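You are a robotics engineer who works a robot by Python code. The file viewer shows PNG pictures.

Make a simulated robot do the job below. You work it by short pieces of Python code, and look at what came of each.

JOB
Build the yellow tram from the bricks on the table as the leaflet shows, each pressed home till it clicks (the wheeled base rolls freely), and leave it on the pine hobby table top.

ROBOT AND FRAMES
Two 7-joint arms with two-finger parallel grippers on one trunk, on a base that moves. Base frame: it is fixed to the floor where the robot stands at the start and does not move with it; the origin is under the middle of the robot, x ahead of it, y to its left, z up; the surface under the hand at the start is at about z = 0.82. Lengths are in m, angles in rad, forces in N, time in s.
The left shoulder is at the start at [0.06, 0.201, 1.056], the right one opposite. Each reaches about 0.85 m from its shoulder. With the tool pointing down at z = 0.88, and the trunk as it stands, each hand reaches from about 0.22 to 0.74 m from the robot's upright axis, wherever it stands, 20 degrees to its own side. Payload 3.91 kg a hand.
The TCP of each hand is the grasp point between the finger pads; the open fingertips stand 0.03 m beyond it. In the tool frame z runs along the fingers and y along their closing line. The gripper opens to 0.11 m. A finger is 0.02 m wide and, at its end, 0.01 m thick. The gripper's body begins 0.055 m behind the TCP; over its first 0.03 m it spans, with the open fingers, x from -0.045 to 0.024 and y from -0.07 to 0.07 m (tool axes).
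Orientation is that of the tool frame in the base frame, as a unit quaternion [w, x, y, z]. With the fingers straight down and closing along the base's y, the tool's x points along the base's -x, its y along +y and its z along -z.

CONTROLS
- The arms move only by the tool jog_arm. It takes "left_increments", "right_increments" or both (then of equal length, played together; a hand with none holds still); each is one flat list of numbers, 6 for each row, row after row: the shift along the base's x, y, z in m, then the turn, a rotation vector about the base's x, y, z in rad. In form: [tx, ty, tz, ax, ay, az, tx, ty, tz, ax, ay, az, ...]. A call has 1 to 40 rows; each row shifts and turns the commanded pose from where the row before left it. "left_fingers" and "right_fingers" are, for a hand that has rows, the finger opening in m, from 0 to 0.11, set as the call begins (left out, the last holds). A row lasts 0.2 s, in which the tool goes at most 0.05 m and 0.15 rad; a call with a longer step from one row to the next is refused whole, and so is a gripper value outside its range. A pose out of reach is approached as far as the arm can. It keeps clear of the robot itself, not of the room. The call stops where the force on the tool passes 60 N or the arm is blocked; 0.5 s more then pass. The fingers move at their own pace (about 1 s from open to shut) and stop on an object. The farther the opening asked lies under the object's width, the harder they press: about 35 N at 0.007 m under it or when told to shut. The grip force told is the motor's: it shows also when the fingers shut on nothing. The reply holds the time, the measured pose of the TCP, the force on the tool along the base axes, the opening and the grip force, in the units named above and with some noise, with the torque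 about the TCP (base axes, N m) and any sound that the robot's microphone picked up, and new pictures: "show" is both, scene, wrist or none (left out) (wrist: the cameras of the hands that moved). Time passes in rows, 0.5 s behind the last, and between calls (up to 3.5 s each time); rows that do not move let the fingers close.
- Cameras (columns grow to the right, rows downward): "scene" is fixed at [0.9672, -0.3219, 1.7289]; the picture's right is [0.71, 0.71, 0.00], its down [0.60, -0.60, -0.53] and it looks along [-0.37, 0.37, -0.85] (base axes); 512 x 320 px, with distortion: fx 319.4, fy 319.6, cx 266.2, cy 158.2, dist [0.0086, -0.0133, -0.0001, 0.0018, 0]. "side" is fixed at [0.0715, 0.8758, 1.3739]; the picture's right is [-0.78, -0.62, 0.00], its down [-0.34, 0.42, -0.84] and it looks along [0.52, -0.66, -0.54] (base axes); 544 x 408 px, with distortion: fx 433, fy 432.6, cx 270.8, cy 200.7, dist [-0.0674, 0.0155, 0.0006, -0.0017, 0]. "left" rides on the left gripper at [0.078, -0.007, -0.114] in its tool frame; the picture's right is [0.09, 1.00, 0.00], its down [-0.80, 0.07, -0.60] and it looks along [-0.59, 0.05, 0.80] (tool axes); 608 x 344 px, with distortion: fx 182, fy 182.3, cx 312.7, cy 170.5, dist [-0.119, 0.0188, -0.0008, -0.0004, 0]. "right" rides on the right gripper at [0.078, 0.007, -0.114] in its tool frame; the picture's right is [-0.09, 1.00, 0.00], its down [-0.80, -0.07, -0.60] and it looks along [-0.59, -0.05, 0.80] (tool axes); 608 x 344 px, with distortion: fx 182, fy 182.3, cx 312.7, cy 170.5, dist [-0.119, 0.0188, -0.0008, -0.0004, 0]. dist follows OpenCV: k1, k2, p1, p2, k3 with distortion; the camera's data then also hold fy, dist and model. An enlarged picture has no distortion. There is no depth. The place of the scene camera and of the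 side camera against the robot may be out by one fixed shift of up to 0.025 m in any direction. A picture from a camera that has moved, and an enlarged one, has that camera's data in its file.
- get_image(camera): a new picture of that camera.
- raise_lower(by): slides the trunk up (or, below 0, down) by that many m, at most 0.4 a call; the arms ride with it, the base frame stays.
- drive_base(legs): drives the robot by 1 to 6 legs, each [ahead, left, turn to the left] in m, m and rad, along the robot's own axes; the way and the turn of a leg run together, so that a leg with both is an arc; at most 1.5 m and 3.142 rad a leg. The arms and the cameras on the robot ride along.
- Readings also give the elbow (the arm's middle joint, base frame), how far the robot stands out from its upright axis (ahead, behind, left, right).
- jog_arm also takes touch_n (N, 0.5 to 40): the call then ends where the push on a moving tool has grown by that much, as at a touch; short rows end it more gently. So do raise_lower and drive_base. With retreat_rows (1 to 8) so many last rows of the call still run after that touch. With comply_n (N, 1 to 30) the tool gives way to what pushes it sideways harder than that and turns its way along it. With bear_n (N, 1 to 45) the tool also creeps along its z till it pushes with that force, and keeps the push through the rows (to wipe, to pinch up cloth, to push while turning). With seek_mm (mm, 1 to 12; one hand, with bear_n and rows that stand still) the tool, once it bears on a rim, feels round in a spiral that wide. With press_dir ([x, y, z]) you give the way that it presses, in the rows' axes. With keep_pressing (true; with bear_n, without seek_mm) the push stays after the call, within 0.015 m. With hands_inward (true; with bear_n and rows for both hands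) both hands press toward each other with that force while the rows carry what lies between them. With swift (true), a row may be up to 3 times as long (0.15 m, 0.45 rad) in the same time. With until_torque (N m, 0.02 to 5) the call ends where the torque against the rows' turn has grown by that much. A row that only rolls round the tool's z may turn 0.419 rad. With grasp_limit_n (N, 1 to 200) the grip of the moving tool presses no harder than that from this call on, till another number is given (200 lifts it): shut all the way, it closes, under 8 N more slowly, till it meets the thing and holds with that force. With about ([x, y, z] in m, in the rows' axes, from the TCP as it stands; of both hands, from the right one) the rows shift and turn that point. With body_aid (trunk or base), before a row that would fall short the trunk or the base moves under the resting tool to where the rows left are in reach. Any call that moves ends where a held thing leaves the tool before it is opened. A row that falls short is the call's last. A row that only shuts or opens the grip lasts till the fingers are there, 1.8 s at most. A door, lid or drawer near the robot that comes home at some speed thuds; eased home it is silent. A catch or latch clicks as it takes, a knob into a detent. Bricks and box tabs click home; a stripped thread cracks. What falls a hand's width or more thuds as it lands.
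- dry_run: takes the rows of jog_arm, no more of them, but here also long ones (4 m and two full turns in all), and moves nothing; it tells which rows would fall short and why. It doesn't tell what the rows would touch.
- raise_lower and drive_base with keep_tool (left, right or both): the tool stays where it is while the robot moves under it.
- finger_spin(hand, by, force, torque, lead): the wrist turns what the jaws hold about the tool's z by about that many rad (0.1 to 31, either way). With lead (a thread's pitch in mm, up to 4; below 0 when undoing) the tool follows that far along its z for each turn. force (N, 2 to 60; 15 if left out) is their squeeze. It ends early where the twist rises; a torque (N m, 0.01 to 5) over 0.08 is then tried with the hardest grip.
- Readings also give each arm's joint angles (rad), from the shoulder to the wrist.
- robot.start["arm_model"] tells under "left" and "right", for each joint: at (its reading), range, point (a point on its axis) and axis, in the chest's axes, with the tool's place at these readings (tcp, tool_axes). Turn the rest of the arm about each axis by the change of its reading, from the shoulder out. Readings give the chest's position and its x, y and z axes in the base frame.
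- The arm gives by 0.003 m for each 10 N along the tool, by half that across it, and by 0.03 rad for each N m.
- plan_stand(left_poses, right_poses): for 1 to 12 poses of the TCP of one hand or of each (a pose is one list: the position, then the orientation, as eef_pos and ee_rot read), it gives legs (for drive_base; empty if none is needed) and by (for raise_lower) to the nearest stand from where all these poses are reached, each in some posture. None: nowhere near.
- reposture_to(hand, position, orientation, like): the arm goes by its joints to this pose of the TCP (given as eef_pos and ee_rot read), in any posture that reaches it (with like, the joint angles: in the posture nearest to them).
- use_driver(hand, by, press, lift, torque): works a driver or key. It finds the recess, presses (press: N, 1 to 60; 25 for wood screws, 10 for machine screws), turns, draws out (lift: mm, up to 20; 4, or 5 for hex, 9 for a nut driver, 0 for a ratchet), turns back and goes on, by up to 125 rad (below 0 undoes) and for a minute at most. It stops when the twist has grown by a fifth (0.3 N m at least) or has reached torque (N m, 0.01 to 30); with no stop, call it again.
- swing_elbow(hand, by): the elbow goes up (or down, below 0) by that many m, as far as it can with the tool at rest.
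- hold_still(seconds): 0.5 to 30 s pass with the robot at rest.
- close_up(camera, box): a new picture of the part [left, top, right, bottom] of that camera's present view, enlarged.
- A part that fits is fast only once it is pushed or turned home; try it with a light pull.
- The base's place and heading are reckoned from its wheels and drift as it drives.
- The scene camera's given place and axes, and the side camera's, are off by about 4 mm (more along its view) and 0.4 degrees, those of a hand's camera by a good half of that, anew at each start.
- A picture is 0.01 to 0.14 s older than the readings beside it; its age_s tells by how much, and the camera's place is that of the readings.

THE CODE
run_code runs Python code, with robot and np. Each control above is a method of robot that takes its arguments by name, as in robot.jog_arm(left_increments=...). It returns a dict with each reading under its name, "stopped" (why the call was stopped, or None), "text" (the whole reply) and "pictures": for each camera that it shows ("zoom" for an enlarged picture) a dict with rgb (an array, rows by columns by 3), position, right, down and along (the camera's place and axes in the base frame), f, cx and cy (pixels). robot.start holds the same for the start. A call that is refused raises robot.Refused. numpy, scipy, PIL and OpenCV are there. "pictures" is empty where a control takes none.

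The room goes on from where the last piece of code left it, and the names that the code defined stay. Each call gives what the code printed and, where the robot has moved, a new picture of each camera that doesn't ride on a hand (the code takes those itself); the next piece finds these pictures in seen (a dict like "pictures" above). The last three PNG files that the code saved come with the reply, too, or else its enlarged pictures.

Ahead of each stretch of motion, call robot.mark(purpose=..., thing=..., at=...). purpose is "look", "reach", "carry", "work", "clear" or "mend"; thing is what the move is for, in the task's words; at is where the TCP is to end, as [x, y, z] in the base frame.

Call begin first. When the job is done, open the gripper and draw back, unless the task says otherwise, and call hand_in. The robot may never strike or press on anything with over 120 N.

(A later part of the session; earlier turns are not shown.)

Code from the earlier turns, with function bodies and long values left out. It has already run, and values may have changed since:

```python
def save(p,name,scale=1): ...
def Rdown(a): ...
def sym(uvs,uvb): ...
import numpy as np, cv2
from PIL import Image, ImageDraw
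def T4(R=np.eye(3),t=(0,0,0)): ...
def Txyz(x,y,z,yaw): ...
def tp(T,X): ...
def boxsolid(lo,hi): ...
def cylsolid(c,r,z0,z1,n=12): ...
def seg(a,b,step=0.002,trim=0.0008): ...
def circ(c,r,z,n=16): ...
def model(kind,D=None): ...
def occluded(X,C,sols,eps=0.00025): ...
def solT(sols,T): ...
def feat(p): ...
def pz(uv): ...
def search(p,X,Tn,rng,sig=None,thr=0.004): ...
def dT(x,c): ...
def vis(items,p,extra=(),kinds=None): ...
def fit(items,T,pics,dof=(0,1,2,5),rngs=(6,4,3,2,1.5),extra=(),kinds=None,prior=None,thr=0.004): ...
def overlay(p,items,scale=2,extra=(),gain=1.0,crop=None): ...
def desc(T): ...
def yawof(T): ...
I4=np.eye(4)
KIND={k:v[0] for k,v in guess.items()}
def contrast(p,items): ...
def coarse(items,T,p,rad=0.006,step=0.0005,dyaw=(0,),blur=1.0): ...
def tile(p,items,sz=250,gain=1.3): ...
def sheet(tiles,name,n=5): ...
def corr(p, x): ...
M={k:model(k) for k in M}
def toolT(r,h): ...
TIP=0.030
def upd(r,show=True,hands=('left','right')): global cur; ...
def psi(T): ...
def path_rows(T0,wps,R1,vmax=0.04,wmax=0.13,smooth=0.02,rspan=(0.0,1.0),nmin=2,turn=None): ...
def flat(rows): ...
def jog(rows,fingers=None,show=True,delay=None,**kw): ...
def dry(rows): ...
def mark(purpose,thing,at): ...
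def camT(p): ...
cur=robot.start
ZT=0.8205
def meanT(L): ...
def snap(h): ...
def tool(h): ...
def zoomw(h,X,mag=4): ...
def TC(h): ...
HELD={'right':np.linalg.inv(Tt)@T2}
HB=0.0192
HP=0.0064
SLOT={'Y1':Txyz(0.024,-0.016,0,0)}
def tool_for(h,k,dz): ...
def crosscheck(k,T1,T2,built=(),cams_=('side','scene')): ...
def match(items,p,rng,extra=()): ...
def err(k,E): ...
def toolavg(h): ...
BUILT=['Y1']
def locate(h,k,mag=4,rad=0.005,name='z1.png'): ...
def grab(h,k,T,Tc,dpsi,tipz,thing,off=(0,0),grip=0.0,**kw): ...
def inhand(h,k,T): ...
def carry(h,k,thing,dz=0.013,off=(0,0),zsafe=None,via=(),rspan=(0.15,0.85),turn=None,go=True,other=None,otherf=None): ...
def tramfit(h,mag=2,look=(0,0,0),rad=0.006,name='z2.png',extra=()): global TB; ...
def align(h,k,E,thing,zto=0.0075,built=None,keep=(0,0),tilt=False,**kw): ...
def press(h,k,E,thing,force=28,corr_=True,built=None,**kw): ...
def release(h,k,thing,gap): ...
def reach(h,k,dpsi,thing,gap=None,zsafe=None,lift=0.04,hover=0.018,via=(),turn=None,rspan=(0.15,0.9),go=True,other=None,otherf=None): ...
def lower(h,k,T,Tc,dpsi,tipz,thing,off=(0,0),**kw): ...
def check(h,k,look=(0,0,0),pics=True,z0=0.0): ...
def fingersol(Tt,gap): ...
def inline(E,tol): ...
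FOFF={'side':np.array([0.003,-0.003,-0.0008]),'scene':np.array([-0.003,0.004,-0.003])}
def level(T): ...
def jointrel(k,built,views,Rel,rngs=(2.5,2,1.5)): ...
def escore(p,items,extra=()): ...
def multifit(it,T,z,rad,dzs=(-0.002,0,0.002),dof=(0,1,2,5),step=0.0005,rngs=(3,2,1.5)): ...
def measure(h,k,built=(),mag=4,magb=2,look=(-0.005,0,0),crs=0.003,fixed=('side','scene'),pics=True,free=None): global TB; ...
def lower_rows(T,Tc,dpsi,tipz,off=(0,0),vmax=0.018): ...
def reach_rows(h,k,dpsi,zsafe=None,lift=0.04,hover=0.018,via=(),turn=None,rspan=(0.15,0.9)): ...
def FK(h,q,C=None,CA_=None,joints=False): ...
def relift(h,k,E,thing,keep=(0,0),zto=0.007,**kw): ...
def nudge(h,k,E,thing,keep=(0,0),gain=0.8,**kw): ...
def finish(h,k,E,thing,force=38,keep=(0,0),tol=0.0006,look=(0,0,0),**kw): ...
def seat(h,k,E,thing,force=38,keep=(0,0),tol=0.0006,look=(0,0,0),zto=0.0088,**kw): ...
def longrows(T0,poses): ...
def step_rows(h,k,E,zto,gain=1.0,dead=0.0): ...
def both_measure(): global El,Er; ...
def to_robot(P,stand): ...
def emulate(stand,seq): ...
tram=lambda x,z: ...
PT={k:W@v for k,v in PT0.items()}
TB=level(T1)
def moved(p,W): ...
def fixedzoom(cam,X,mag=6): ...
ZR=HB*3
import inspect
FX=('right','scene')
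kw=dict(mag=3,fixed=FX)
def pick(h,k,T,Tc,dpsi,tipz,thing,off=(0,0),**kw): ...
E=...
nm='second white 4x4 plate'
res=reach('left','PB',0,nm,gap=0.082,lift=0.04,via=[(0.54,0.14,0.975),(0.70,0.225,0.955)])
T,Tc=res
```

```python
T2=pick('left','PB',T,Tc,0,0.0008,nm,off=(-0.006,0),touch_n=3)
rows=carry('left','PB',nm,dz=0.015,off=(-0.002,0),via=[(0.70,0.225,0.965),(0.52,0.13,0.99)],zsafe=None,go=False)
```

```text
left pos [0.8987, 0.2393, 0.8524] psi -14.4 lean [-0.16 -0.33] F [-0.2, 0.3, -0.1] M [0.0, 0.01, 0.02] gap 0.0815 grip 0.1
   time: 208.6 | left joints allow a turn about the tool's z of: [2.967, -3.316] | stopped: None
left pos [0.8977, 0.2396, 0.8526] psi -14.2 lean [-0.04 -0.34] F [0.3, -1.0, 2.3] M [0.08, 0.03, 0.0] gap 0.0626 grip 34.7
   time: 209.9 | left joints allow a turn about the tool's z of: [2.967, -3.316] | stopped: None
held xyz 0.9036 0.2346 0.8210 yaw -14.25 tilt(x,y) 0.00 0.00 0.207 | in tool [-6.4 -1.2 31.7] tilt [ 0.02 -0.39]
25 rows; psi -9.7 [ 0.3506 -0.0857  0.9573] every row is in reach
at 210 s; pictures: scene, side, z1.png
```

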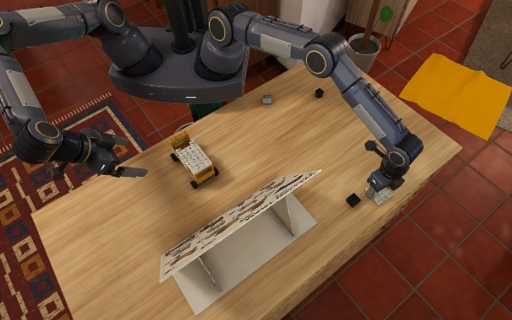

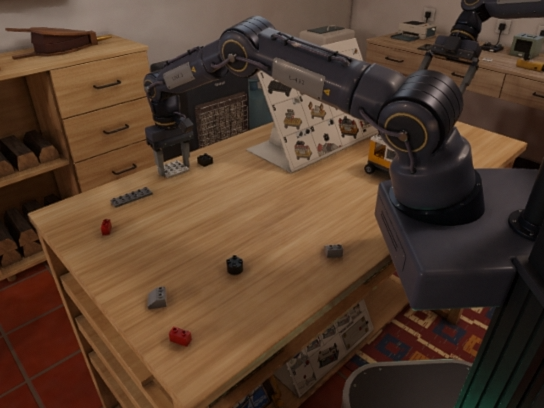

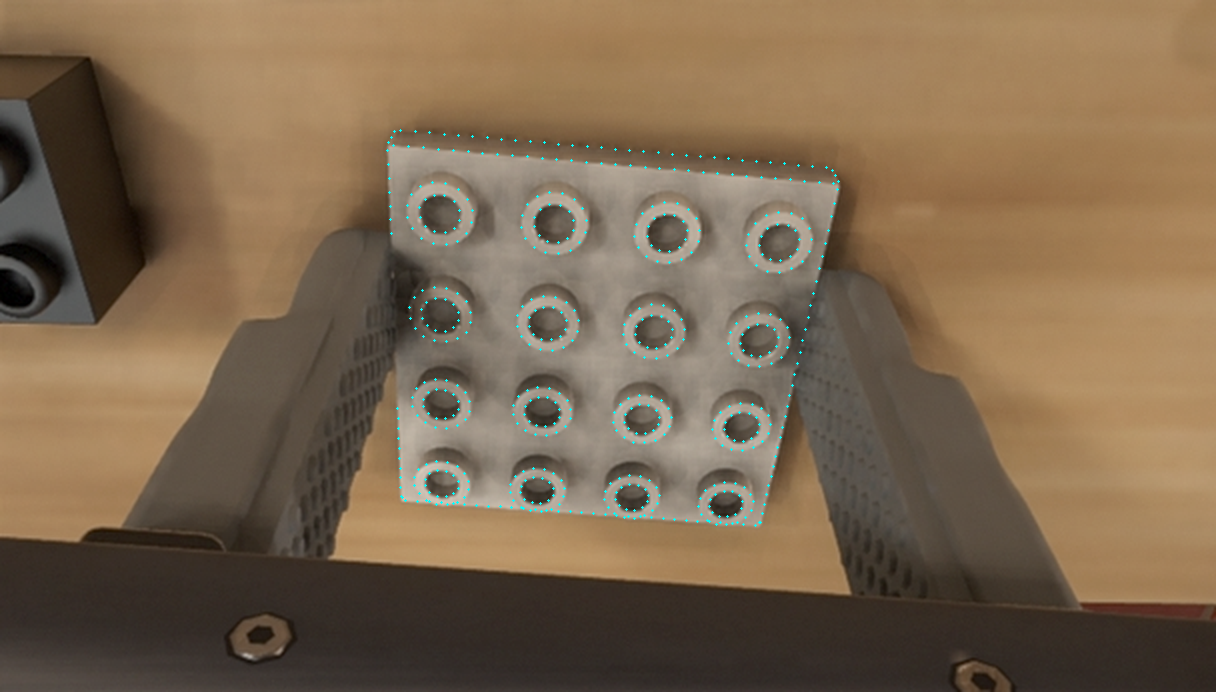

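```python
def carry(h,k,thing,dz=0.013,off=(0,0),zsafe=None,via=(),rspan=(0.15,0.85),turn=None,go=True,other=None,otherf=None,lift=None):
    Tt=toolavg(h); G=TB@T4(t=(off[0],off[1],dz))@SLOT[k]@np.linalg.inv(HELD[h])
    p0=Tt[:3,3]; p1=G[:3,3]; zs=zsafe if zsafe is not None else p1[2]+0.035
    R1=Rdown(psi(G)); p1=(TB@T4(t=(off[0],off[1],dz))@SLOT[k])[:3,3]-R1@HELD[h][:3,3]
    rows=path_rows(Tt,[[p0[0],p0[1],zs if lift is None else p0[2]+lift]]+list(via)+[[p1[0],p1[1],zs],p1+[0,0,0.006]],R1,smooth=0.011,rspan=rspan,turn=turn)
    rows=np.vstack([rows,[0,0,-0.004,0,0,0],[0,0,-0.002,0,0,0]])
    a={h:rows}; a.update(other or {})
    t=dry(a); print(len(rows),'rows; psi',round(np.degrees(psi(G)),1),np.round(p1,4),t)
    if go and t.startswith('every row'):
        mark('carry',thing,p1); jog(a,otherf)
    return rows
rows=carry('left','PB',nm,dz=0.015,off=(-0.002,0),via=[(0.70,0.225,0.965),(0.52,0.13,0.99)],lift=0.06)
Tt,T1,E=measure('left','PB',BUILT,mag=3,look=(0.0,0,0.04),fixed=FX)
```

```text
24 rows; psi -9.7 [ 0.3506 -0.0857  0.9573] every row is in reach
left pos [0.3514, -0.0852, 0.9545] psi -9.9 lean [ 0.11 -0.01] F [-0.2, -0.1, 0.3] M [0.01, 0.0, 0.02] gap 0.0626 grip 35.5
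   time: 215.8 | left joints allow a turn about the tool's z of: [5.236, -2.793] | stopped: None
in tool [-6.4 -1.2 31.7] | tram xyz 0.4042 -0.0961 0.8531 yaw -9.40 tilt(x,y) 0.00 0.00 0.238 294
hand [-0.1  1.5 13.1] | drop right 0.39 | scene [-1.1  1.7 13.1] 0.21 | TRI [-0.6  1.5 13.9]
  start -> [-0.5  1.5 13.8] 1.6325
  start -> [-0.5  1.5 13.8] 1.6326
REL xyz -0.0005 0.0015 0.0138 yaw -0.41 tilt(x,y) -0.13 -0.30 [(0, 0, 278, 0.29), (0, 1, 591, 0.21), (0, 0, 281, 0.3), (1, 0, 1155, 0.19), (1, 1, 463, 0.18)]
at 216 s; pictures: scene, side, z1.png, z2.png
```

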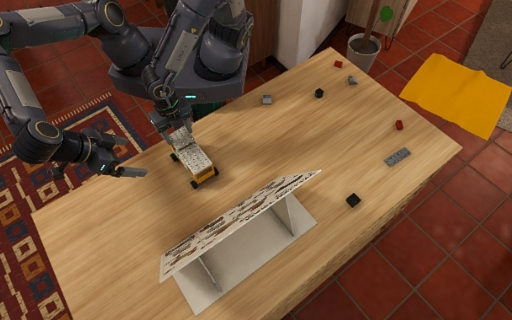

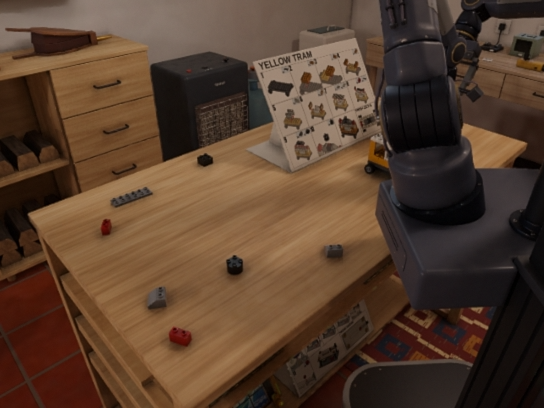

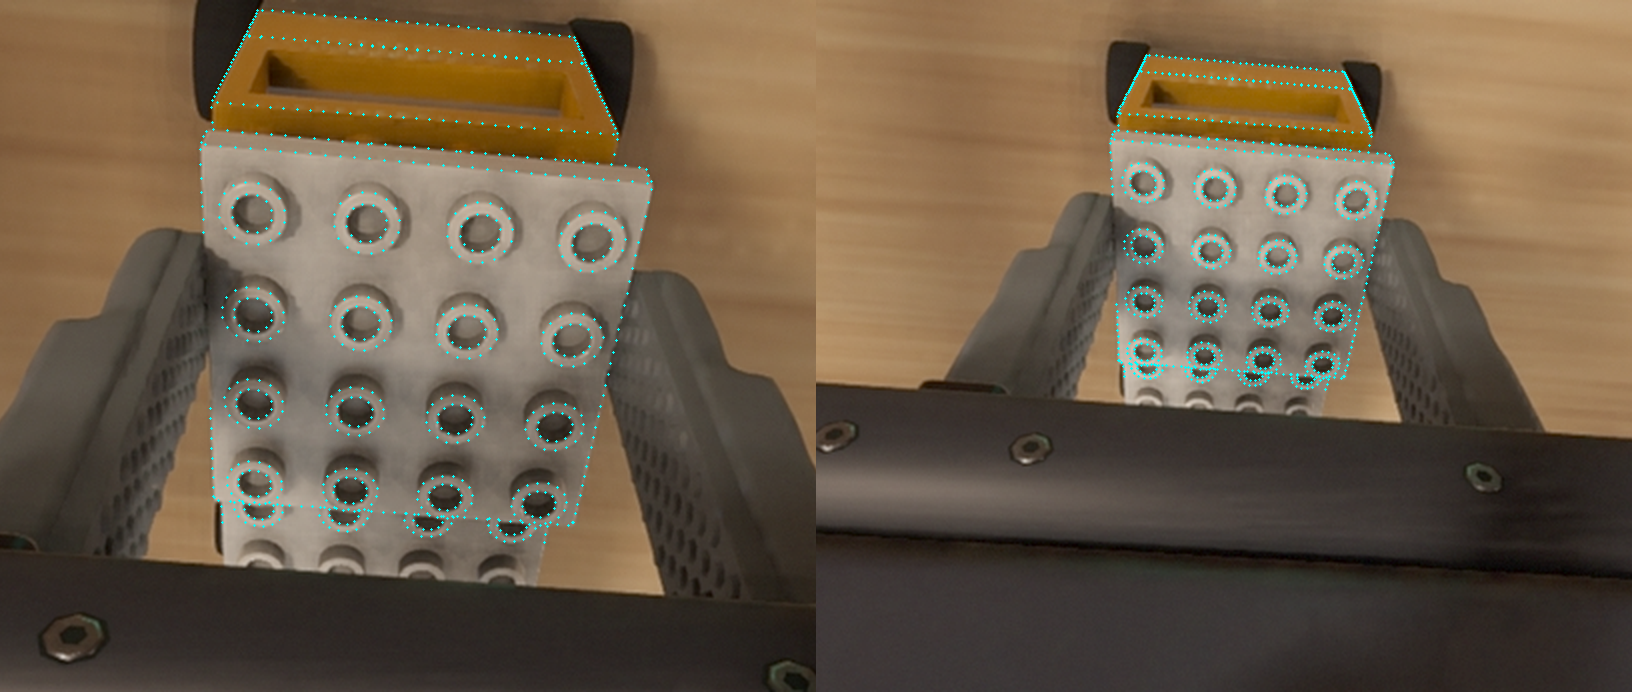

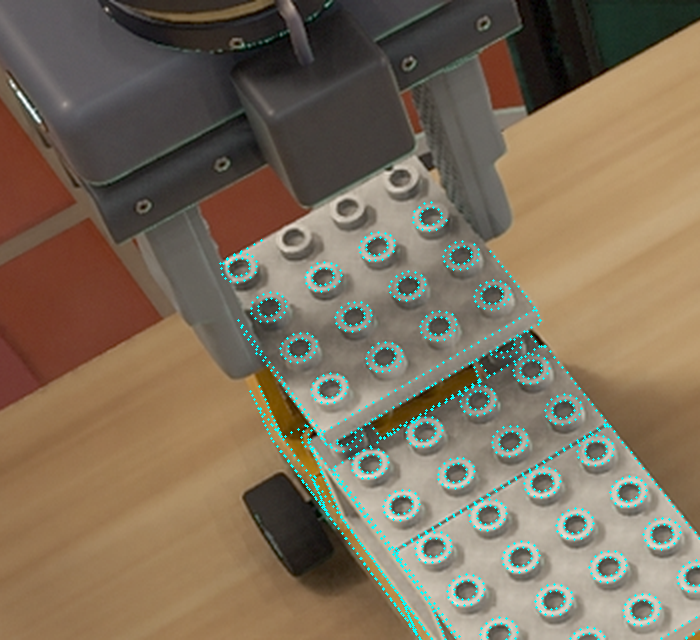

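```python
it=[(M['base'],I4)]+[(M[KIND[b]],SLOT[b]) for b in BUILT]
zf=fixedzoom('right',tp(TB,[-0.04,0,0.06]))
A=T4(t=FOFF['right'])@level(TB); A[2,3]=0.852+FOFF['right'][2]
Rel=SLOT['PB']@E
zf['occ']=list(zf['occ'])+solT(M['p44']['sol'],A@Rel)
A2,s=multifit(it,A,zf,0.005,dzs=(0,),dof=(0,1,5),rngs=(2,1.5)); print(desc(A),desc(A2),s['med'])
A3,s=fit(it,A2,[zf],dof=range(6),rngs=(3,2,1.5)); print(desc(A3),s['med'])
print(FOFF, desc(toolT(cur,'right')))
zf['occ']=zf['occ'][:-len(M['p44']['sol'])]
overlay(zf,[(a,A3@b) for a,b in it]+[(M['p44'],A3@Rel)],scale=2,gain=1.4).save('a.png')
```

```text
xyz 0.4044 -0.0929 0.8535 yaw -9.34 tilt(x,y) 0.00 0.00 xyz 0.4052 -0.0932 0.8535 yaw -8.93 tilt(x,y) 0.00 0.00 0.42
xyz 0.4051 -0.0945 0.8545 yaw -9.09 tilt(x,y) -0.15 -0.08 0.266
{'side': array([ 0.003 , -0.003 , -0.0008]), 'scene': array([-0.003,  0.004, -0.003]), 'right': array([6.04954939e-05, 2.99880733e-03, 1.50252454e-03]), 'left': array([0., 0., 0.])} xyz 0.3886 -0.2516 1.0501 yaw -99.57 tilt(x,y) 5.56 33.25
at 216 s; pictures: a.png
```

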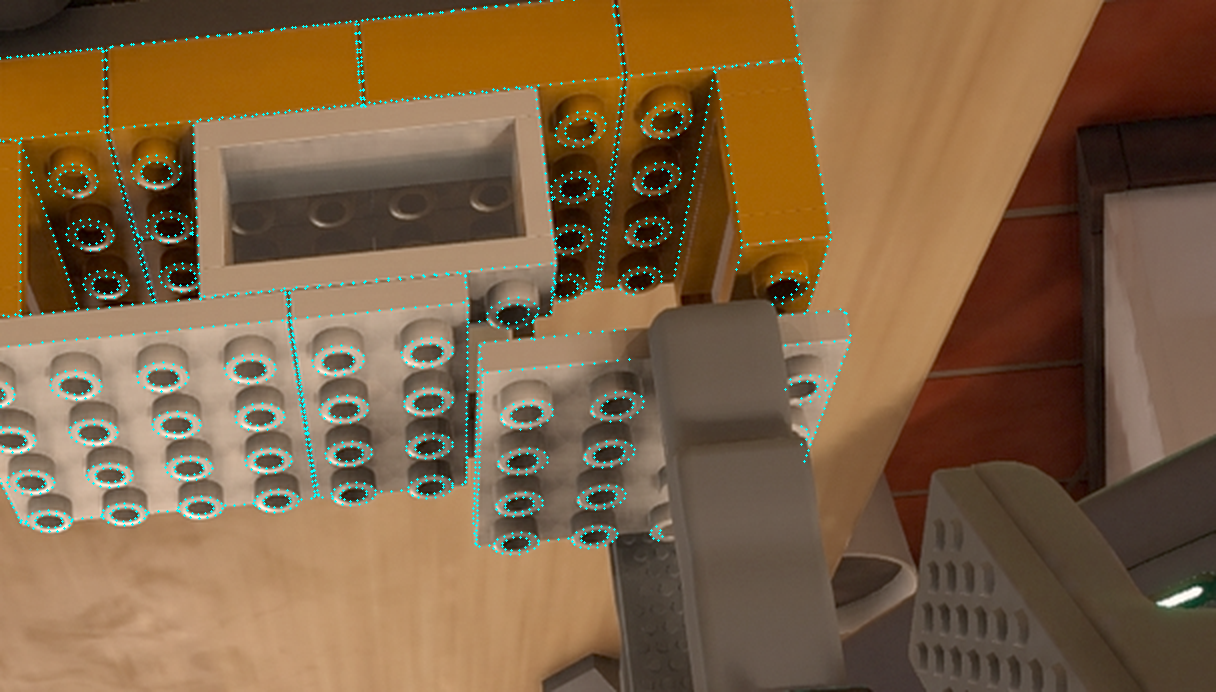

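```python
src=inspect.getsource(measure)
old="A,s=multifit(it,A,zf,0.005,dzs=(0,),dof=(0,1,5),rngs=(2,1.5))\n"
assert old in src
MEAS_SRC=src.replace(old,old+"        if cam in ('right','left'): A,s=fit(it,A,[zf],dof=range(6),rngs=(3,2,1.5))\n")
exec(MEAS_SRC,globals())
LK=(-0.02,0,0.04)
Tt,T1,E=align('left','PB',E,nm,keep=(-0.0004,0),look=LK,zto=0.009,pics=False,**kw)
```

```text
left pos [0.35, -0.0866, 0.9515] psi -9.3 lean [ 0.1  -0.12] F [1.1, 0.0, 0.0] M [-0.01, 0.0, 0.01] gap 0.0626 grip 35.3
   time: 216.6 | left joints allow a turn about the tool's z of: [5.236, -2.793] | stopped: None
in tool [-6.4 -1.2 31.7] | tram xyz 0.4042 -0.0964 0.8533 yaw -9.46 tilt(x,y) 0.00 0.00 0.209 274
hand [-0.8 -1.1  8. ] | right [-1.2  0.3  8. ] 0.23 | scene [-1.6 -0.8  8. ] 0.23 | TRI [-1.1 -1.   8.7]
REL xyz -0.0011 -0.0011 0.0088 yaw 0.14 tilt(x,y) -0.09 -0.18 [(0, 0, 257, 0.26), (0, 1, 588, 0.21), (0, 0, 269, 0.3), (1, 0, 1650, 0.27), (1, 1, 366, 0.24), (2, 0, 1161, 0.19), (2, 1, 469, 0.19)]
at 217 s; pictures: scene, side, z1.png
```

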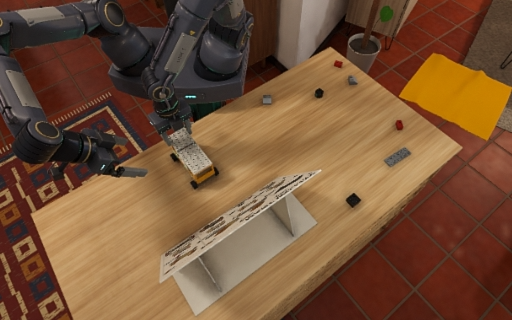

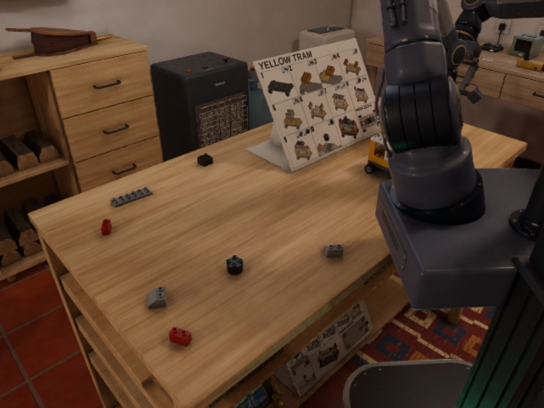

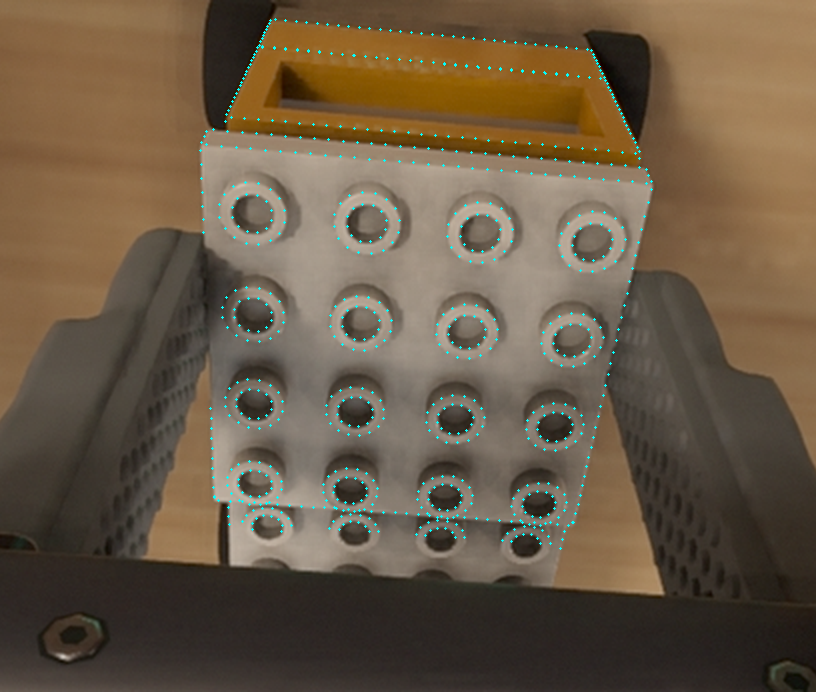

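```python
Tt,T1,E=finish('left','PB',E,nm,force=38,keep=(-0.0003,0),look=LK,**kw)
```

```text
left pos [0.3513, -0.0863, 0.9493] psi -9.3 lean [ 0.1  -0.12] F [0.3, -0.9, -0.9] M [0.01, 0.0, 0.01] gap 0.0626 grip 34.7
   time: 217.4 | left joints allow a turn about the tool's z of: [5.236, -2.793] | stopped: None
in tool [-6.4 -1.2 31.7] | tram xyz 0.4049 -0.0960 0.8536 yaw -9.55 tilt(x,y) 0.00 0.00 0.207 269
hand [-0.1  0.2  6.8] | right [-0.3  1.4  6.8] 0.23 | scene [-0.7  0.5  6.8] 0.25 | TRI [-0.3  0.3  7.4]
REL xyz -0.0003 0.0003 0.0075 yaw 0.12 tilt(x,y) -0.08 -0.23 [(0, 0, 263, 0.31), (0, 1, 589, 0.21), (0, 0, 262, 0.29), (1, 0, 1665, 0.27), (1, 1, 376, 0.22), (2, 0, 1146, 0.19), (2, 1, 471, 0.19)]
left pos [0.3505, -0.0856, 0.9409] psi -9.3 lean [ 0.1  -0.12] F [-0.1, 0.0, -0.9] M [0.03, 0.06, -0.02] gap 0.0626 grip 34.3
   time: 220.6 | left joints allow a turn about the tool's z of: [5.236, -2.793] | heard: click | stopped in row 13 (left hand): the force on the tool changed by as much as was asked; the commanded pose now lies on the row's line, as far along as the tool got | stopped: stopped in row 13 (left hand): the force on the tool changed by as much as was asked; the commanded pose now lies on the row's line, as far along as the tool got
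in tool [-6.4 -1.2 30. ] | tram xyz 0.4031 -0.0965 0.8543 yaw -9.46 tilt(x,y) 0.00 0.00 0.195 241
hand [ 0.4  0.1 -1. ] | right [-0.1  1.6 -1. ] 0.24 | scene [-0.7  0.2 -1. ] 0.20 | TRI [ 0.   0.1 -0.2]
  start -> [ 0.   0.1 -0.1] 2.322
  start -> [ 0.   0.1 -0.1] 2.3221
REL xyz 0.0000 0.0001 -0.0001 yaw -0.03 tilt(x,y) -0.13 -0.05 [(0, 0, 233, 0.29), (0, 1, 592, 0.22), (0, 0, 237, 0.31), (1, 0, 1665, 0.27), (1, 1, 381, 0.26), (2, 0, 1123, 0.19), (2, 1, 434, 0.19)]
at 221 s; pictures: scene, side, z1.png, z2.png
```

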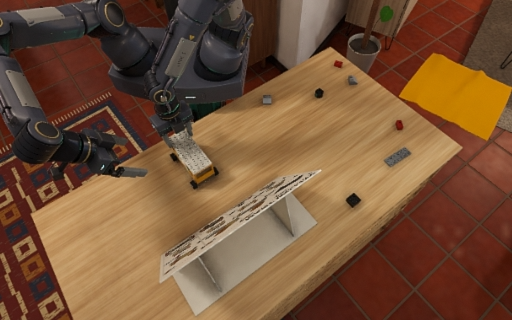

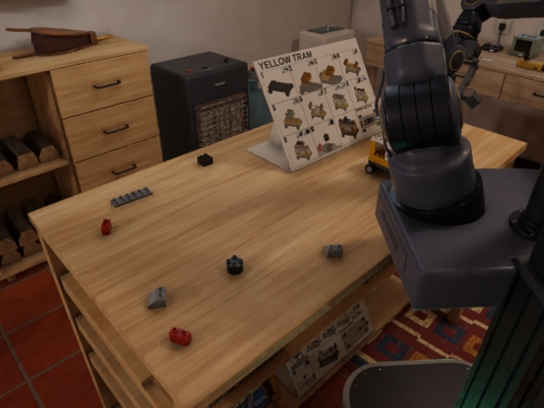

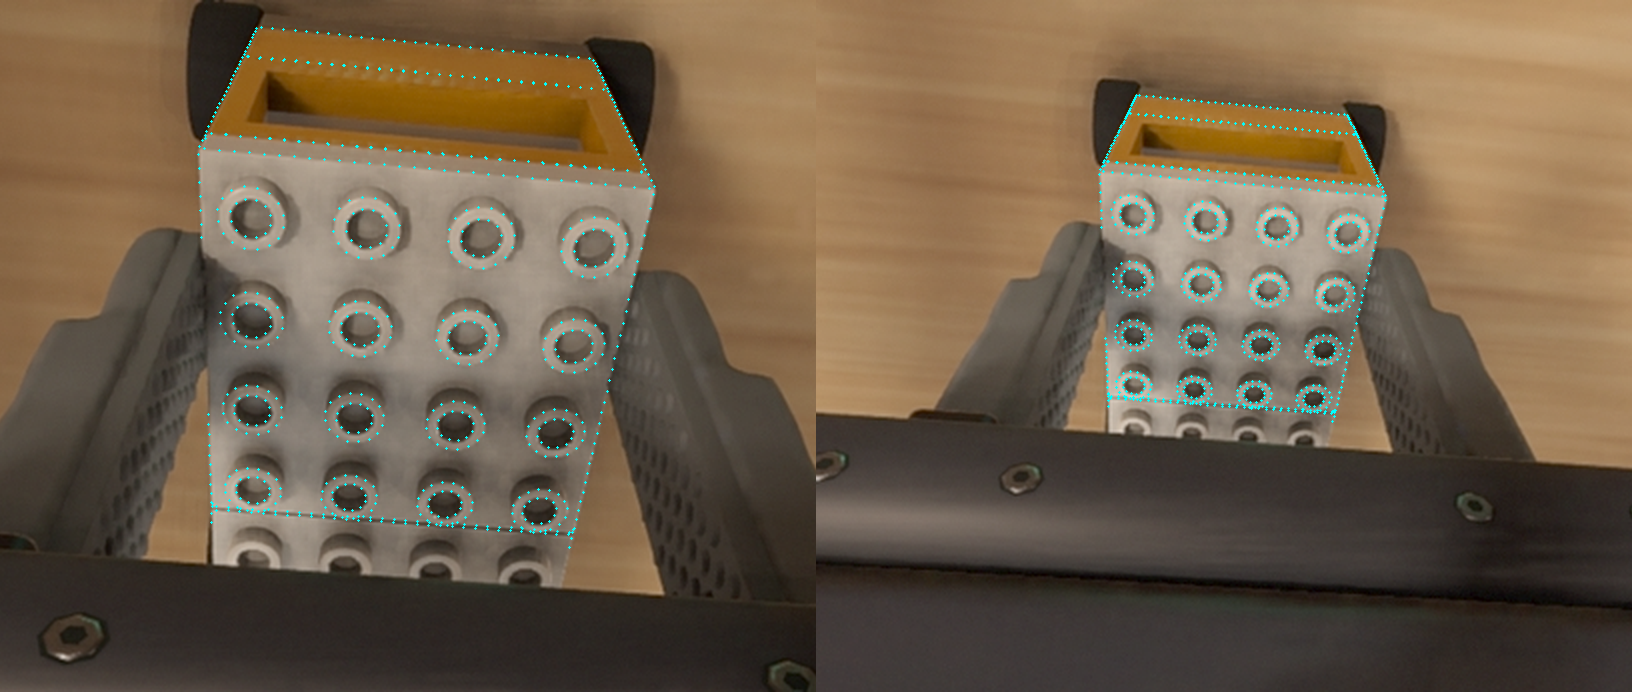

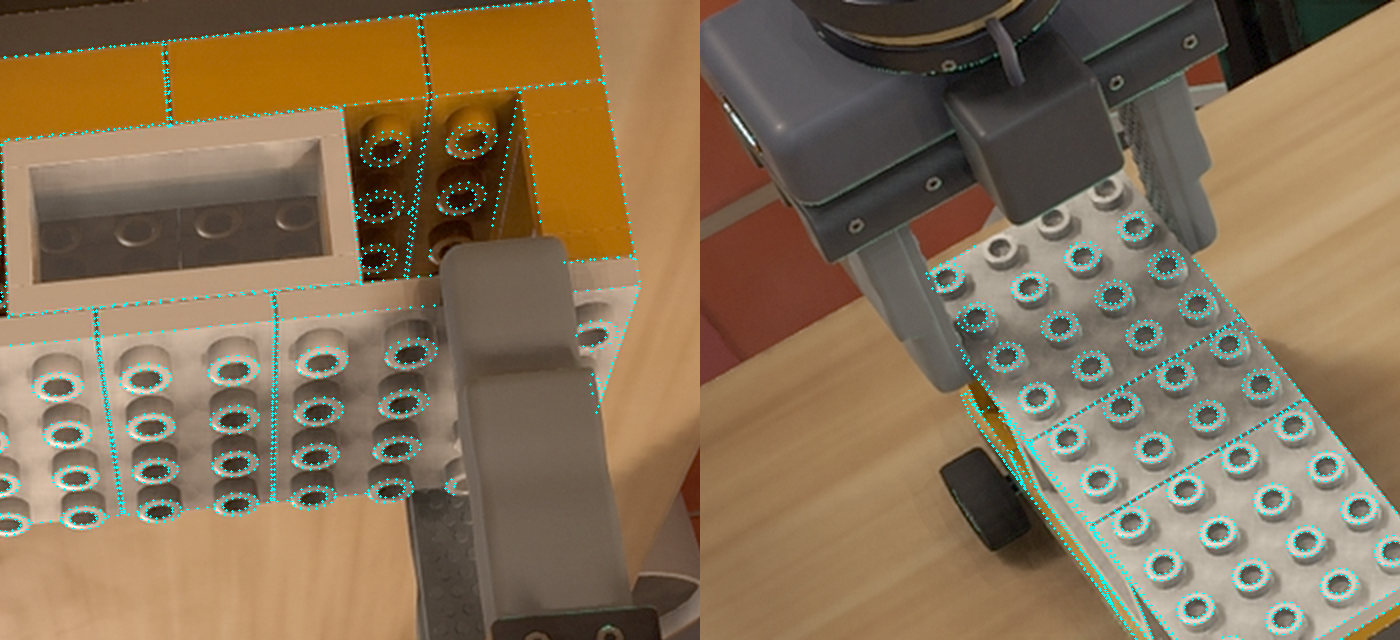

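```python
r=robot.close_up(camera='side',box=[275,95,385,170]); save(r['pictures']['zoom'],'a.png',2)
print(r['pictures']['zoom']['rgb'].shape)
import os; print([f for f in os.listdir('.') if f.endswith('.png')])
```

```text
(410, 544, 3)
['p1.png', 'p3.png', 'leaf.png', 'a.png', 'p2.png', 'z0.png', 'z3.png', 'z1.png', 'l0.png', 'top_side.png', 'z2.png', 'r0.png', 'zl.png', 'top_scene.png']
at 221 s; pictures: a.png
```

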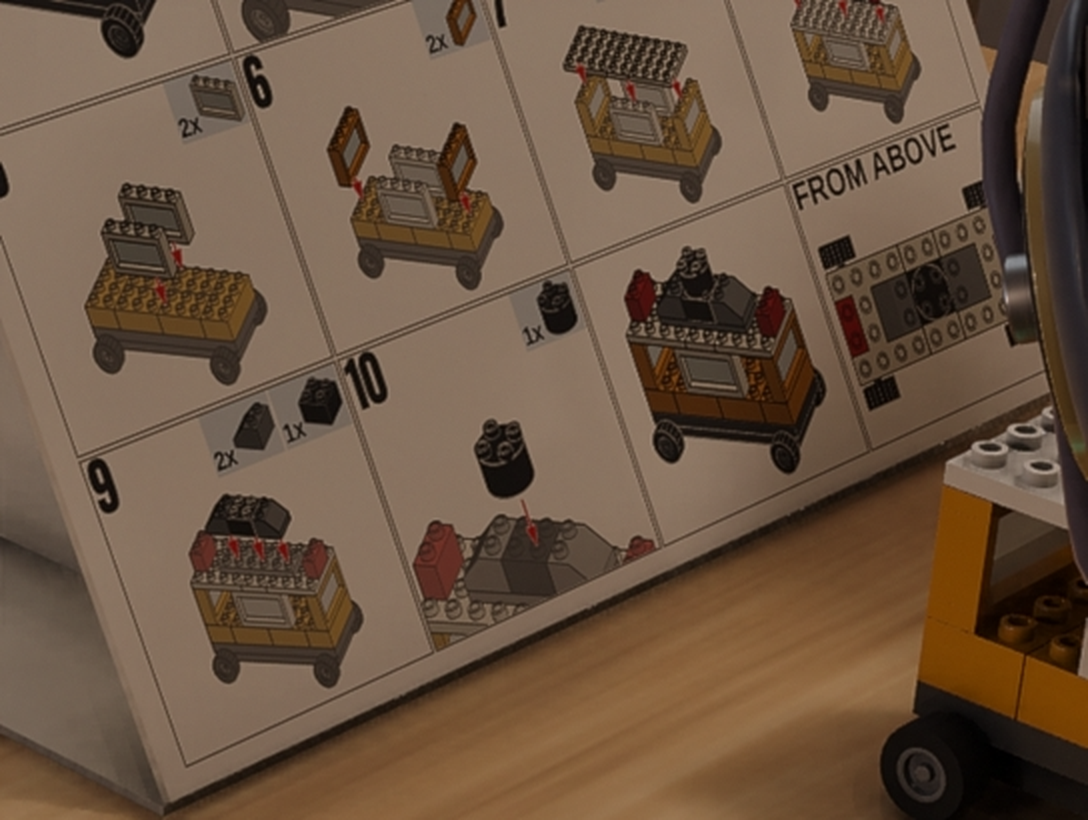

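View /leaf.png

```text
The path /leaf.png does not exist. Please provide a valid path.
```

```python
im=Image.open('leaf.png'); print(im.size, os.getcwd()); im.save('a.png')
print({k:(M[k]['L'],M[k].get('W'),M[k]['H']) for k in M if 'L' in M[k]})
for k in ['G','R1','R2','K','S1','S2','O']: print(k,desc(PT[k]))
```

```text
(1075, 749) /workdir/runs/start0
{'b23': (3, 2, np.float64(0.018902525377780158)), 'b24': (4, 2, np.float64(0.018902525377780158)), 'b22': (2, 2, np.float64(0.018902525377780158)), 'b12': (2, 1, np.float64(0.018902525377780158)), 'win': (4, 1, np.float64(0.03810252537778015)), 'p44': (4, 4, np.float64(0.006136139322920338)), 'p24': (4, 2, np.float64(0.006136139322920338)), 'p26': (6, 2, np.float64(0.006136139322920338)), 'base': (10, 4, 0.0), 'slope': (2, 2, np.float64(0.018902525377780158)), 'round': (2, 2, np.float64(0.018902525377780158))}
G xyz 0.8775 0.3931 0.8205 yaw 75.72 tilt(x,y) 0.00 0.00
R1 xyz 0.4711 0.6160 0.8205 yaw 16.88 tilt(x,y) 0.00 0.00
R2 xyz 0.8133 0.5097 0.8205 yaw -44.05 tilt(x,y) 0.00 0.00
K xyz 0.8602 0.1566 0.8205 yaw -10.28 tilt(x,y) 0.00 0.00
S1 xyz 0.3888 0.2782 0.8205 yaw -47.38 tilt(x,y) 0.00 0.00
S2 xyz 0.5657 0.5822 0.8205 yaw 48.42 tilt(x,y) 0.00 0.00
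O xyz 0.5123 0.4357 0.8205 yaw -4.84 tilt(x,y) 0.00 0.00
at 221 s; pictures: a.png
```

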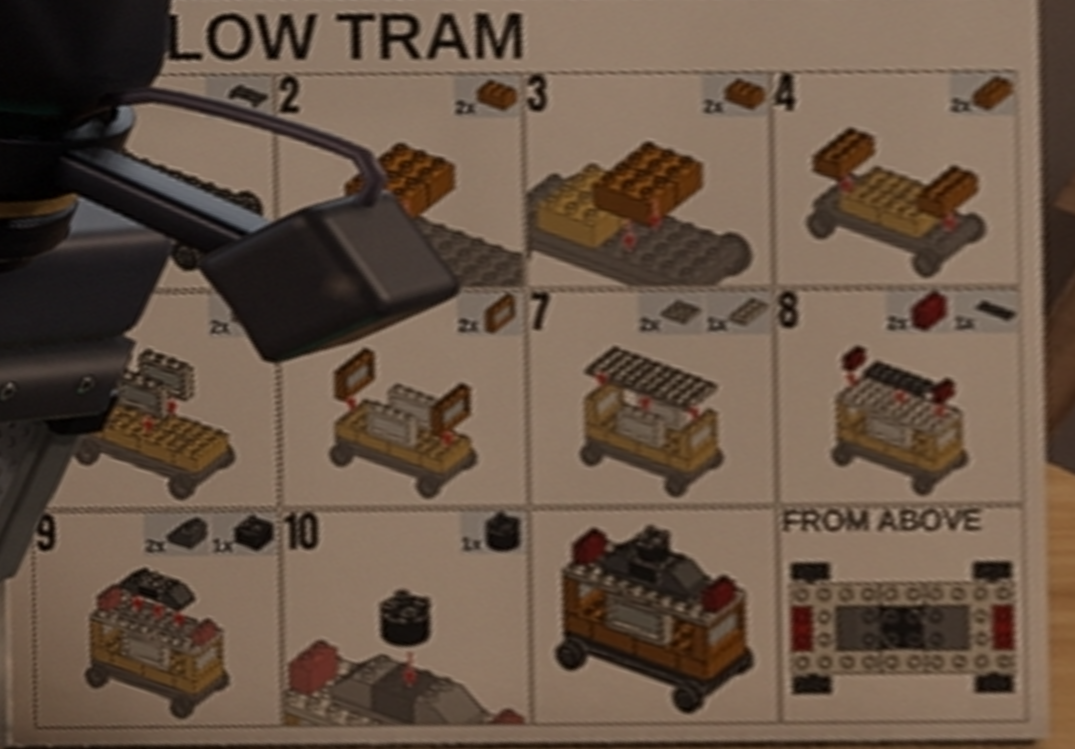

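```python
SLOT['G']=Txyz(0,0,ZR+HP,0); SLOT['R2']=Txyz(0.072,0,ZR+HP,-np.pi/2); SLOT['R1']=Txyz(-0.072,0,ZR+HP,np.pi/2)
SLOT['K']=Txyz(0,0,ZR+2*HP,0); SLOT['S1']=Txyz(0.032,0,ZR+2*HP,0); SLOT['S2']=Txyz(-0.032,0,ZR+2*HP,np.pi); SLOT['O']=Txyz(0,0,ZR+2*HP+HB,0)
print(desc(SLOT['PM']),desc(SLOT['R2']),desc(SLOT['S2']))
via=[(0.52,0.14,0.975)]
rows=reach_rows('left','G',0,lift=0.04,via=via); print(len(rows),dry({'left':rows}))
if dry({'left':rows}).startswith('every row'):
    release('left','PB',nm,0.082)
    nm='dark grey 2x6 plate'
    T,Tc=reach('left','G',0,nm,lift=0.04,via=via)
```

```text
xyz 0.0000 0.0000 0.0576 yaw 90.00 tilt(x,y) 0.00 0.00 xyz 0.0720 0.0000 0.0640 yaw -90.00 tilt(x,y) 0.00 -0.00 xyz -0.0320 0.0000 0.0704 yaw 180.00 tilt(x,y) 0.00 0.00
26 every row is in reach
26 rows [0.8775 0.3931 0.8789] every row is in reach
left pos [0.8797, 0.3932, 0.8775] psi 75.9 lean [-0.31 -0.53] F [0.2, -0.4, -0.9] M [-0.03, 0.01, 0.0] gap 0.0817 grip 0.1
   time: 226.9 | left joints allow a turn about the tool's z of: [4.189, -2.094] | stopped: None
G xyz 0.8793 0.3933 0.8195 yaw 75.74 tilt(x,y) 0.00 0.00 0.237 441 was [0.8775 0.3931]
at 227 s; pictures: scene, side, z1.png
```

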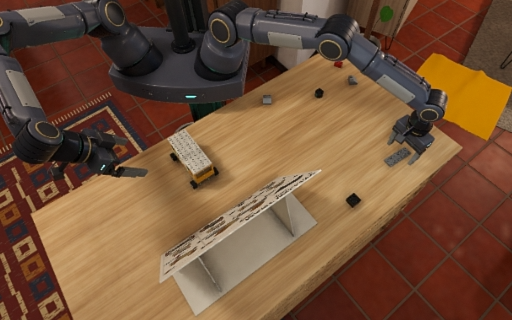

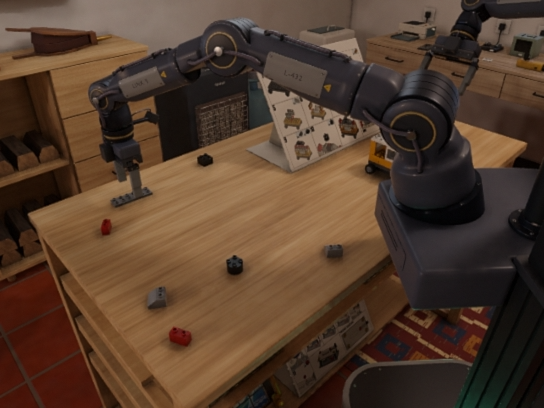

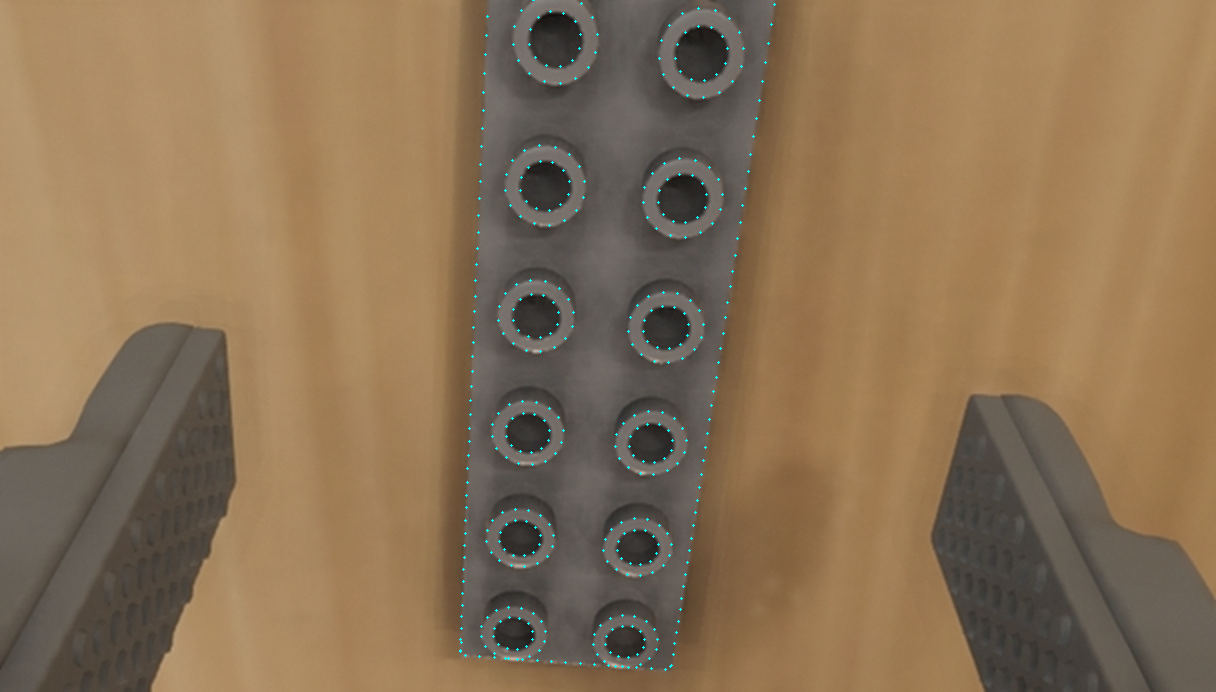

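```python
def pick(h,k,T,Tc,dpsi,tipz,thing,off=(0,0),gap=None,**kw):
    T=T.copy(); T[2,3]=0.5*(T[2,3]+ZT)
    tg=tp(T,[off[0],off[1],0]); tg[2]=T[2,3]+tipz+TIP
    ps=yawof(T)+dpsi; ps=psi(Tc)+(ps-psi(Tc)+np.pi)%(2*np.pi)-np.pi
    mark('reach',thing,tg); dz=Tc[2,3]-tg[2]
    rows=path_rows(Tc,[tg+[0,0,dz*0.5],tg],Rdown(ps),vmax=0.014,smooth=0.004,rspan=(0,0.6))
    r=jog({h:rows},{h:gap} if gap else None,**kw)
    if r['stopped']: print('STOPPED'); return inhand(h,k,T)
    jog({h:np.zeros(6)},{h:0.0})
    return inhand(h,k,T)
T2=pick('left','G',T,Tc,0,0.0021,nm,gap=0.05)
rows=carry('left','G',nm,dz=0.015,via=[(0.70,0.27,0.965),(0.52,0.13,0.995)],lift=0.06,go=False)
```

```text
left pos [0.8797, 0.3926, 0.854] psi 75.9 lean [ 0.21 -0.27] F [0.4, -0.4, -0.9] M [-0.02, 0.02, -0.03] gap 0.0496 grip 0.1
   time: 228.8 | left joints allow a turn about the tool's z of: [4.189, -2.094] | stopped: None
left pos [0.88, 0.3928, 0.8542] psi 75.6 lean [ 0.05 -0.25] F [0.5, -0.5, 1.8] M [0.07, 0.02, 0.02] gap 0.0303 grip 35.0
   time: 229.8 | left joints allow a turn about the tool's z of: [4.189, -2.094] | stopped: None
held xyz 0.8797 0.3930 0.8210 yaw 75.45 tilt(x,y) 0.00 0.00 0.204 | in tool [-0.3 -1.2 34. ] tilt [ 0.31 -0.09]
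28 rows; psi -9.2 [ 0.4032 -0.0952  0.9667] every row is in reach
at 230 s; pictures: scene, side, z1.png
```

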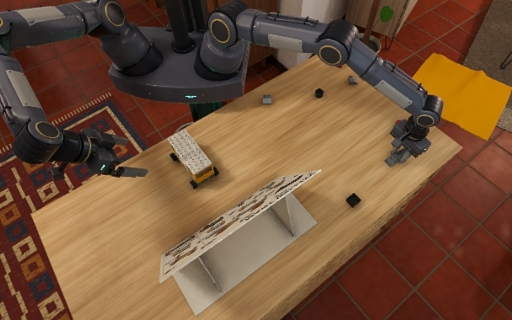

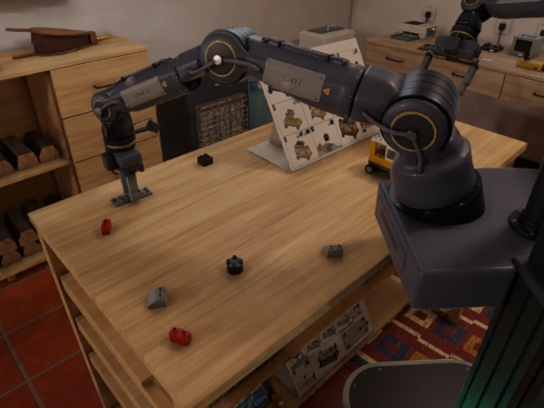

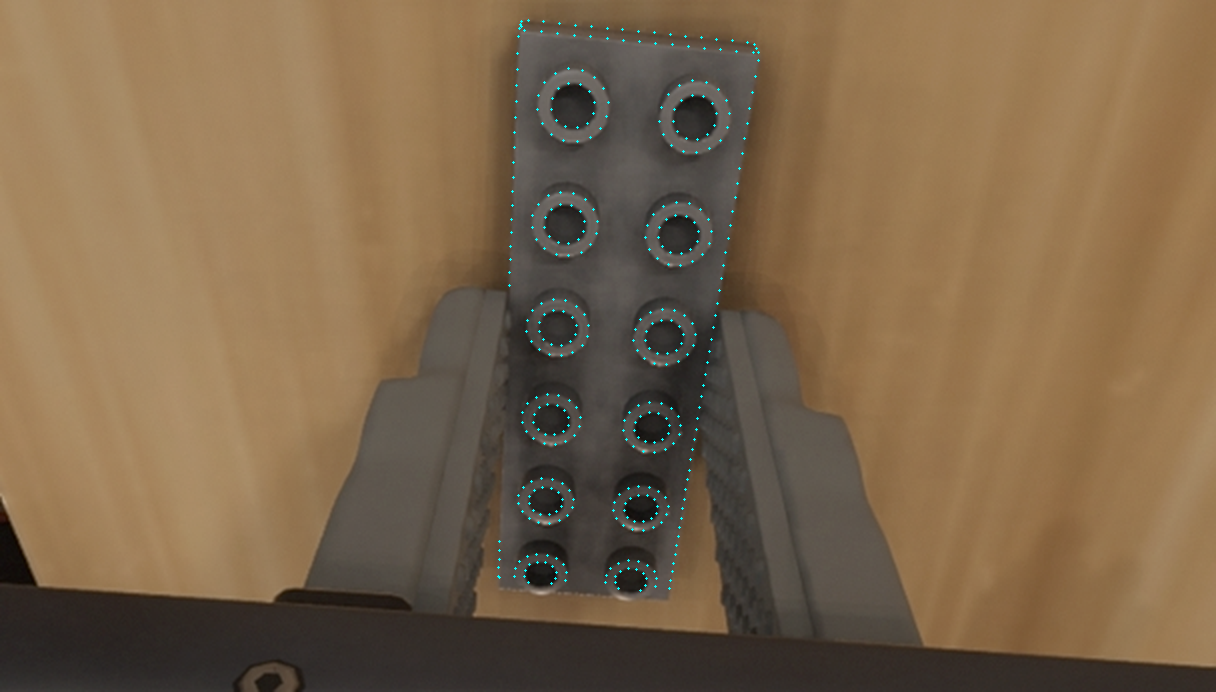

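```python
mark('carry',nm,toolT(cur,'left')[:3,3]+[0,0,0.008])
jog({'left':[[0,0,0.003,0,0,0],[0,0,0.005,0,0,0]]})
Tt=toolavg('left'); m=M['p26']; T2=Tt@HELD['left']; z=zoomw('left',T2[:3,3]+[0,0,0.004],mag=3)
T3=coarse([(m,I4)],T2,z,0.003); T3,st=fit([(m,I4)],T3,[z],dof=range(6))
H2=np.linalg.inv(camT(z)@np.linalg.inv(TC('left')))@T3; print(desc(T3),st['med'],np.round(H2[:3,3]*1e3,1))
overlay(z,[(m,T3)],gain=1.3).save('z1.png')
```

```text
left pos [0.8805, 0.3936, 0.8621] psi 75.6 lean [-0.04 -0.32] F [-0.2, -0.1, -0.3] M [0.02, -0.01, -0.01] gap 0.0303 grip 34.7
   time: 230.7 | left joints allow a turn about the tool's z of: [4.189, -2.094] | stopped: None
xyz 0.8800 0.3917 0.8270 yaw 75.48 tilt(x,y) 0.10 0.08 0.208 [-0.3 -1.2 34.1]
at 231 s; pictures: scene, side, z1.png
```

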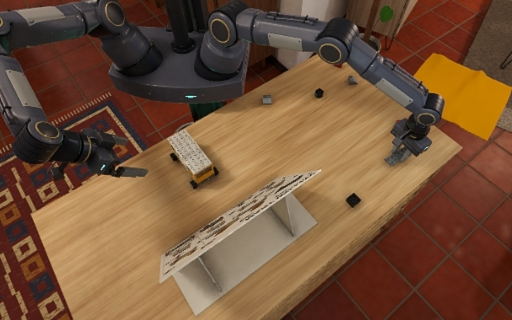

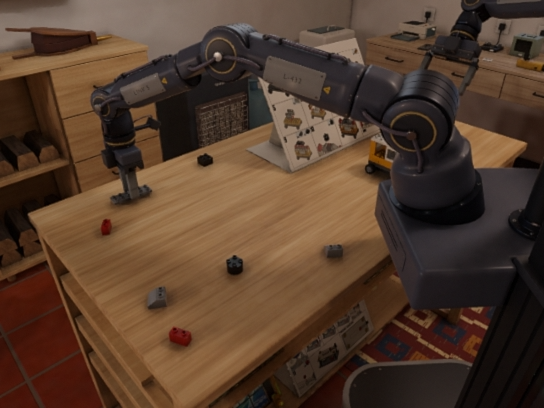

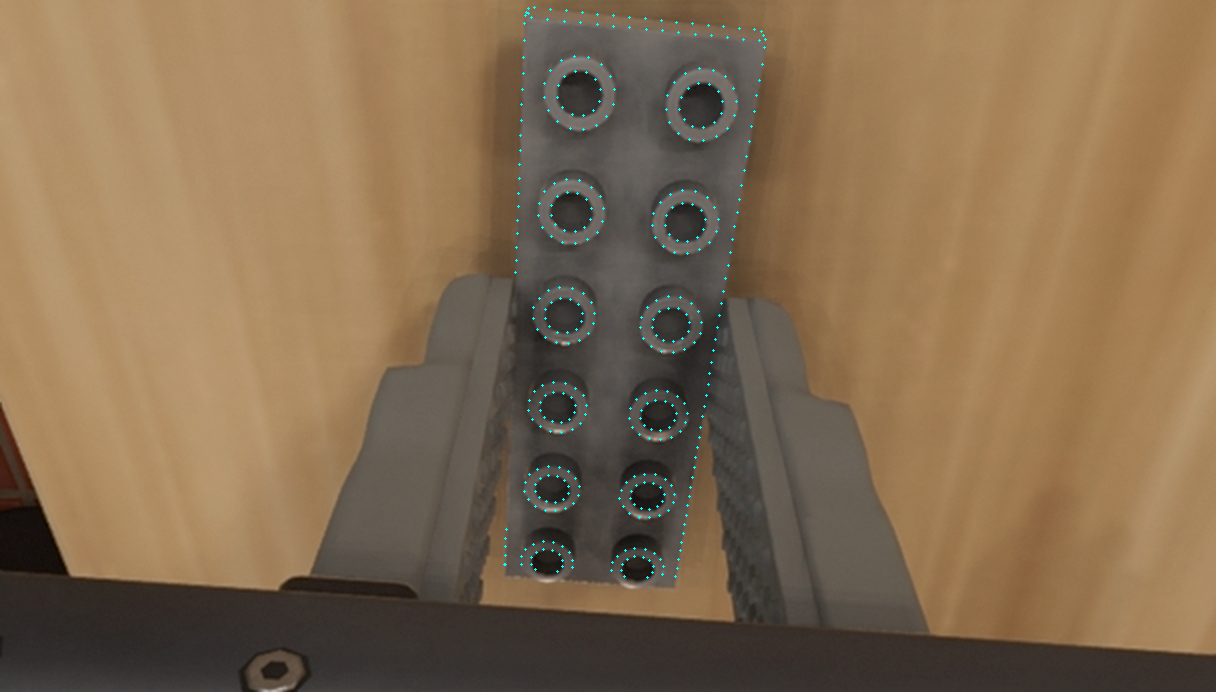

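```python
rows=carry('left','G',nm,dz=0.014,via=[(0.70,0.27,0.965),(0.52,0.13,0.995)],lift=0.05)
LK=(-0.01,0,0.06)
Tt,T1,E=measure('left','G',BUILT,look=LK,**kw)
```

```text
28 rows; psi -9.2 [ 0.4032 -0.0952  0.9657] every row is in reach
left pos [0.4051, -0.0946, 0.9662] psi -9.3 lean [ 0.1  -0.24] F [-0.8, 0.1, -0.2] M [-0.03, 0.02, 0.0] gap 0.0303 grip 34.9
   time: 237.3 | left joints allow a turn about the tool's z of: [5.061, -2.967] | stopped: None
in tool [-0.1 -1.2 33.9] | tram xyz 0.4027 -0.0959 0.8530 yaw -9.65 tilt(x,y) 0.00 0.00 0.244 658
hand [ 0.3 -0.3 15.4] | right [ 0.5 -0.1 15.4] 0.33 | scene [ 0.2 -0.4 15.4] 0.22 | TRI [ 0.4 -0.3 15.6]
REL xyz 0.0004 -0.0003 0.0156 yaw 0.02 tilt(x,y) -0.56 0.05 [(0, 0, 282, 0.25), (0, 1, 413, 0.26), (0, 0, 663, 0.24), (1, 0, 1740, 0.28), (1, 1, 346, 0.27), (2, 0, 1117, 0.22), (2, 1, 286, 0.22)]
at 237 s; pictures: scene, side, z1.png, z2.png
```

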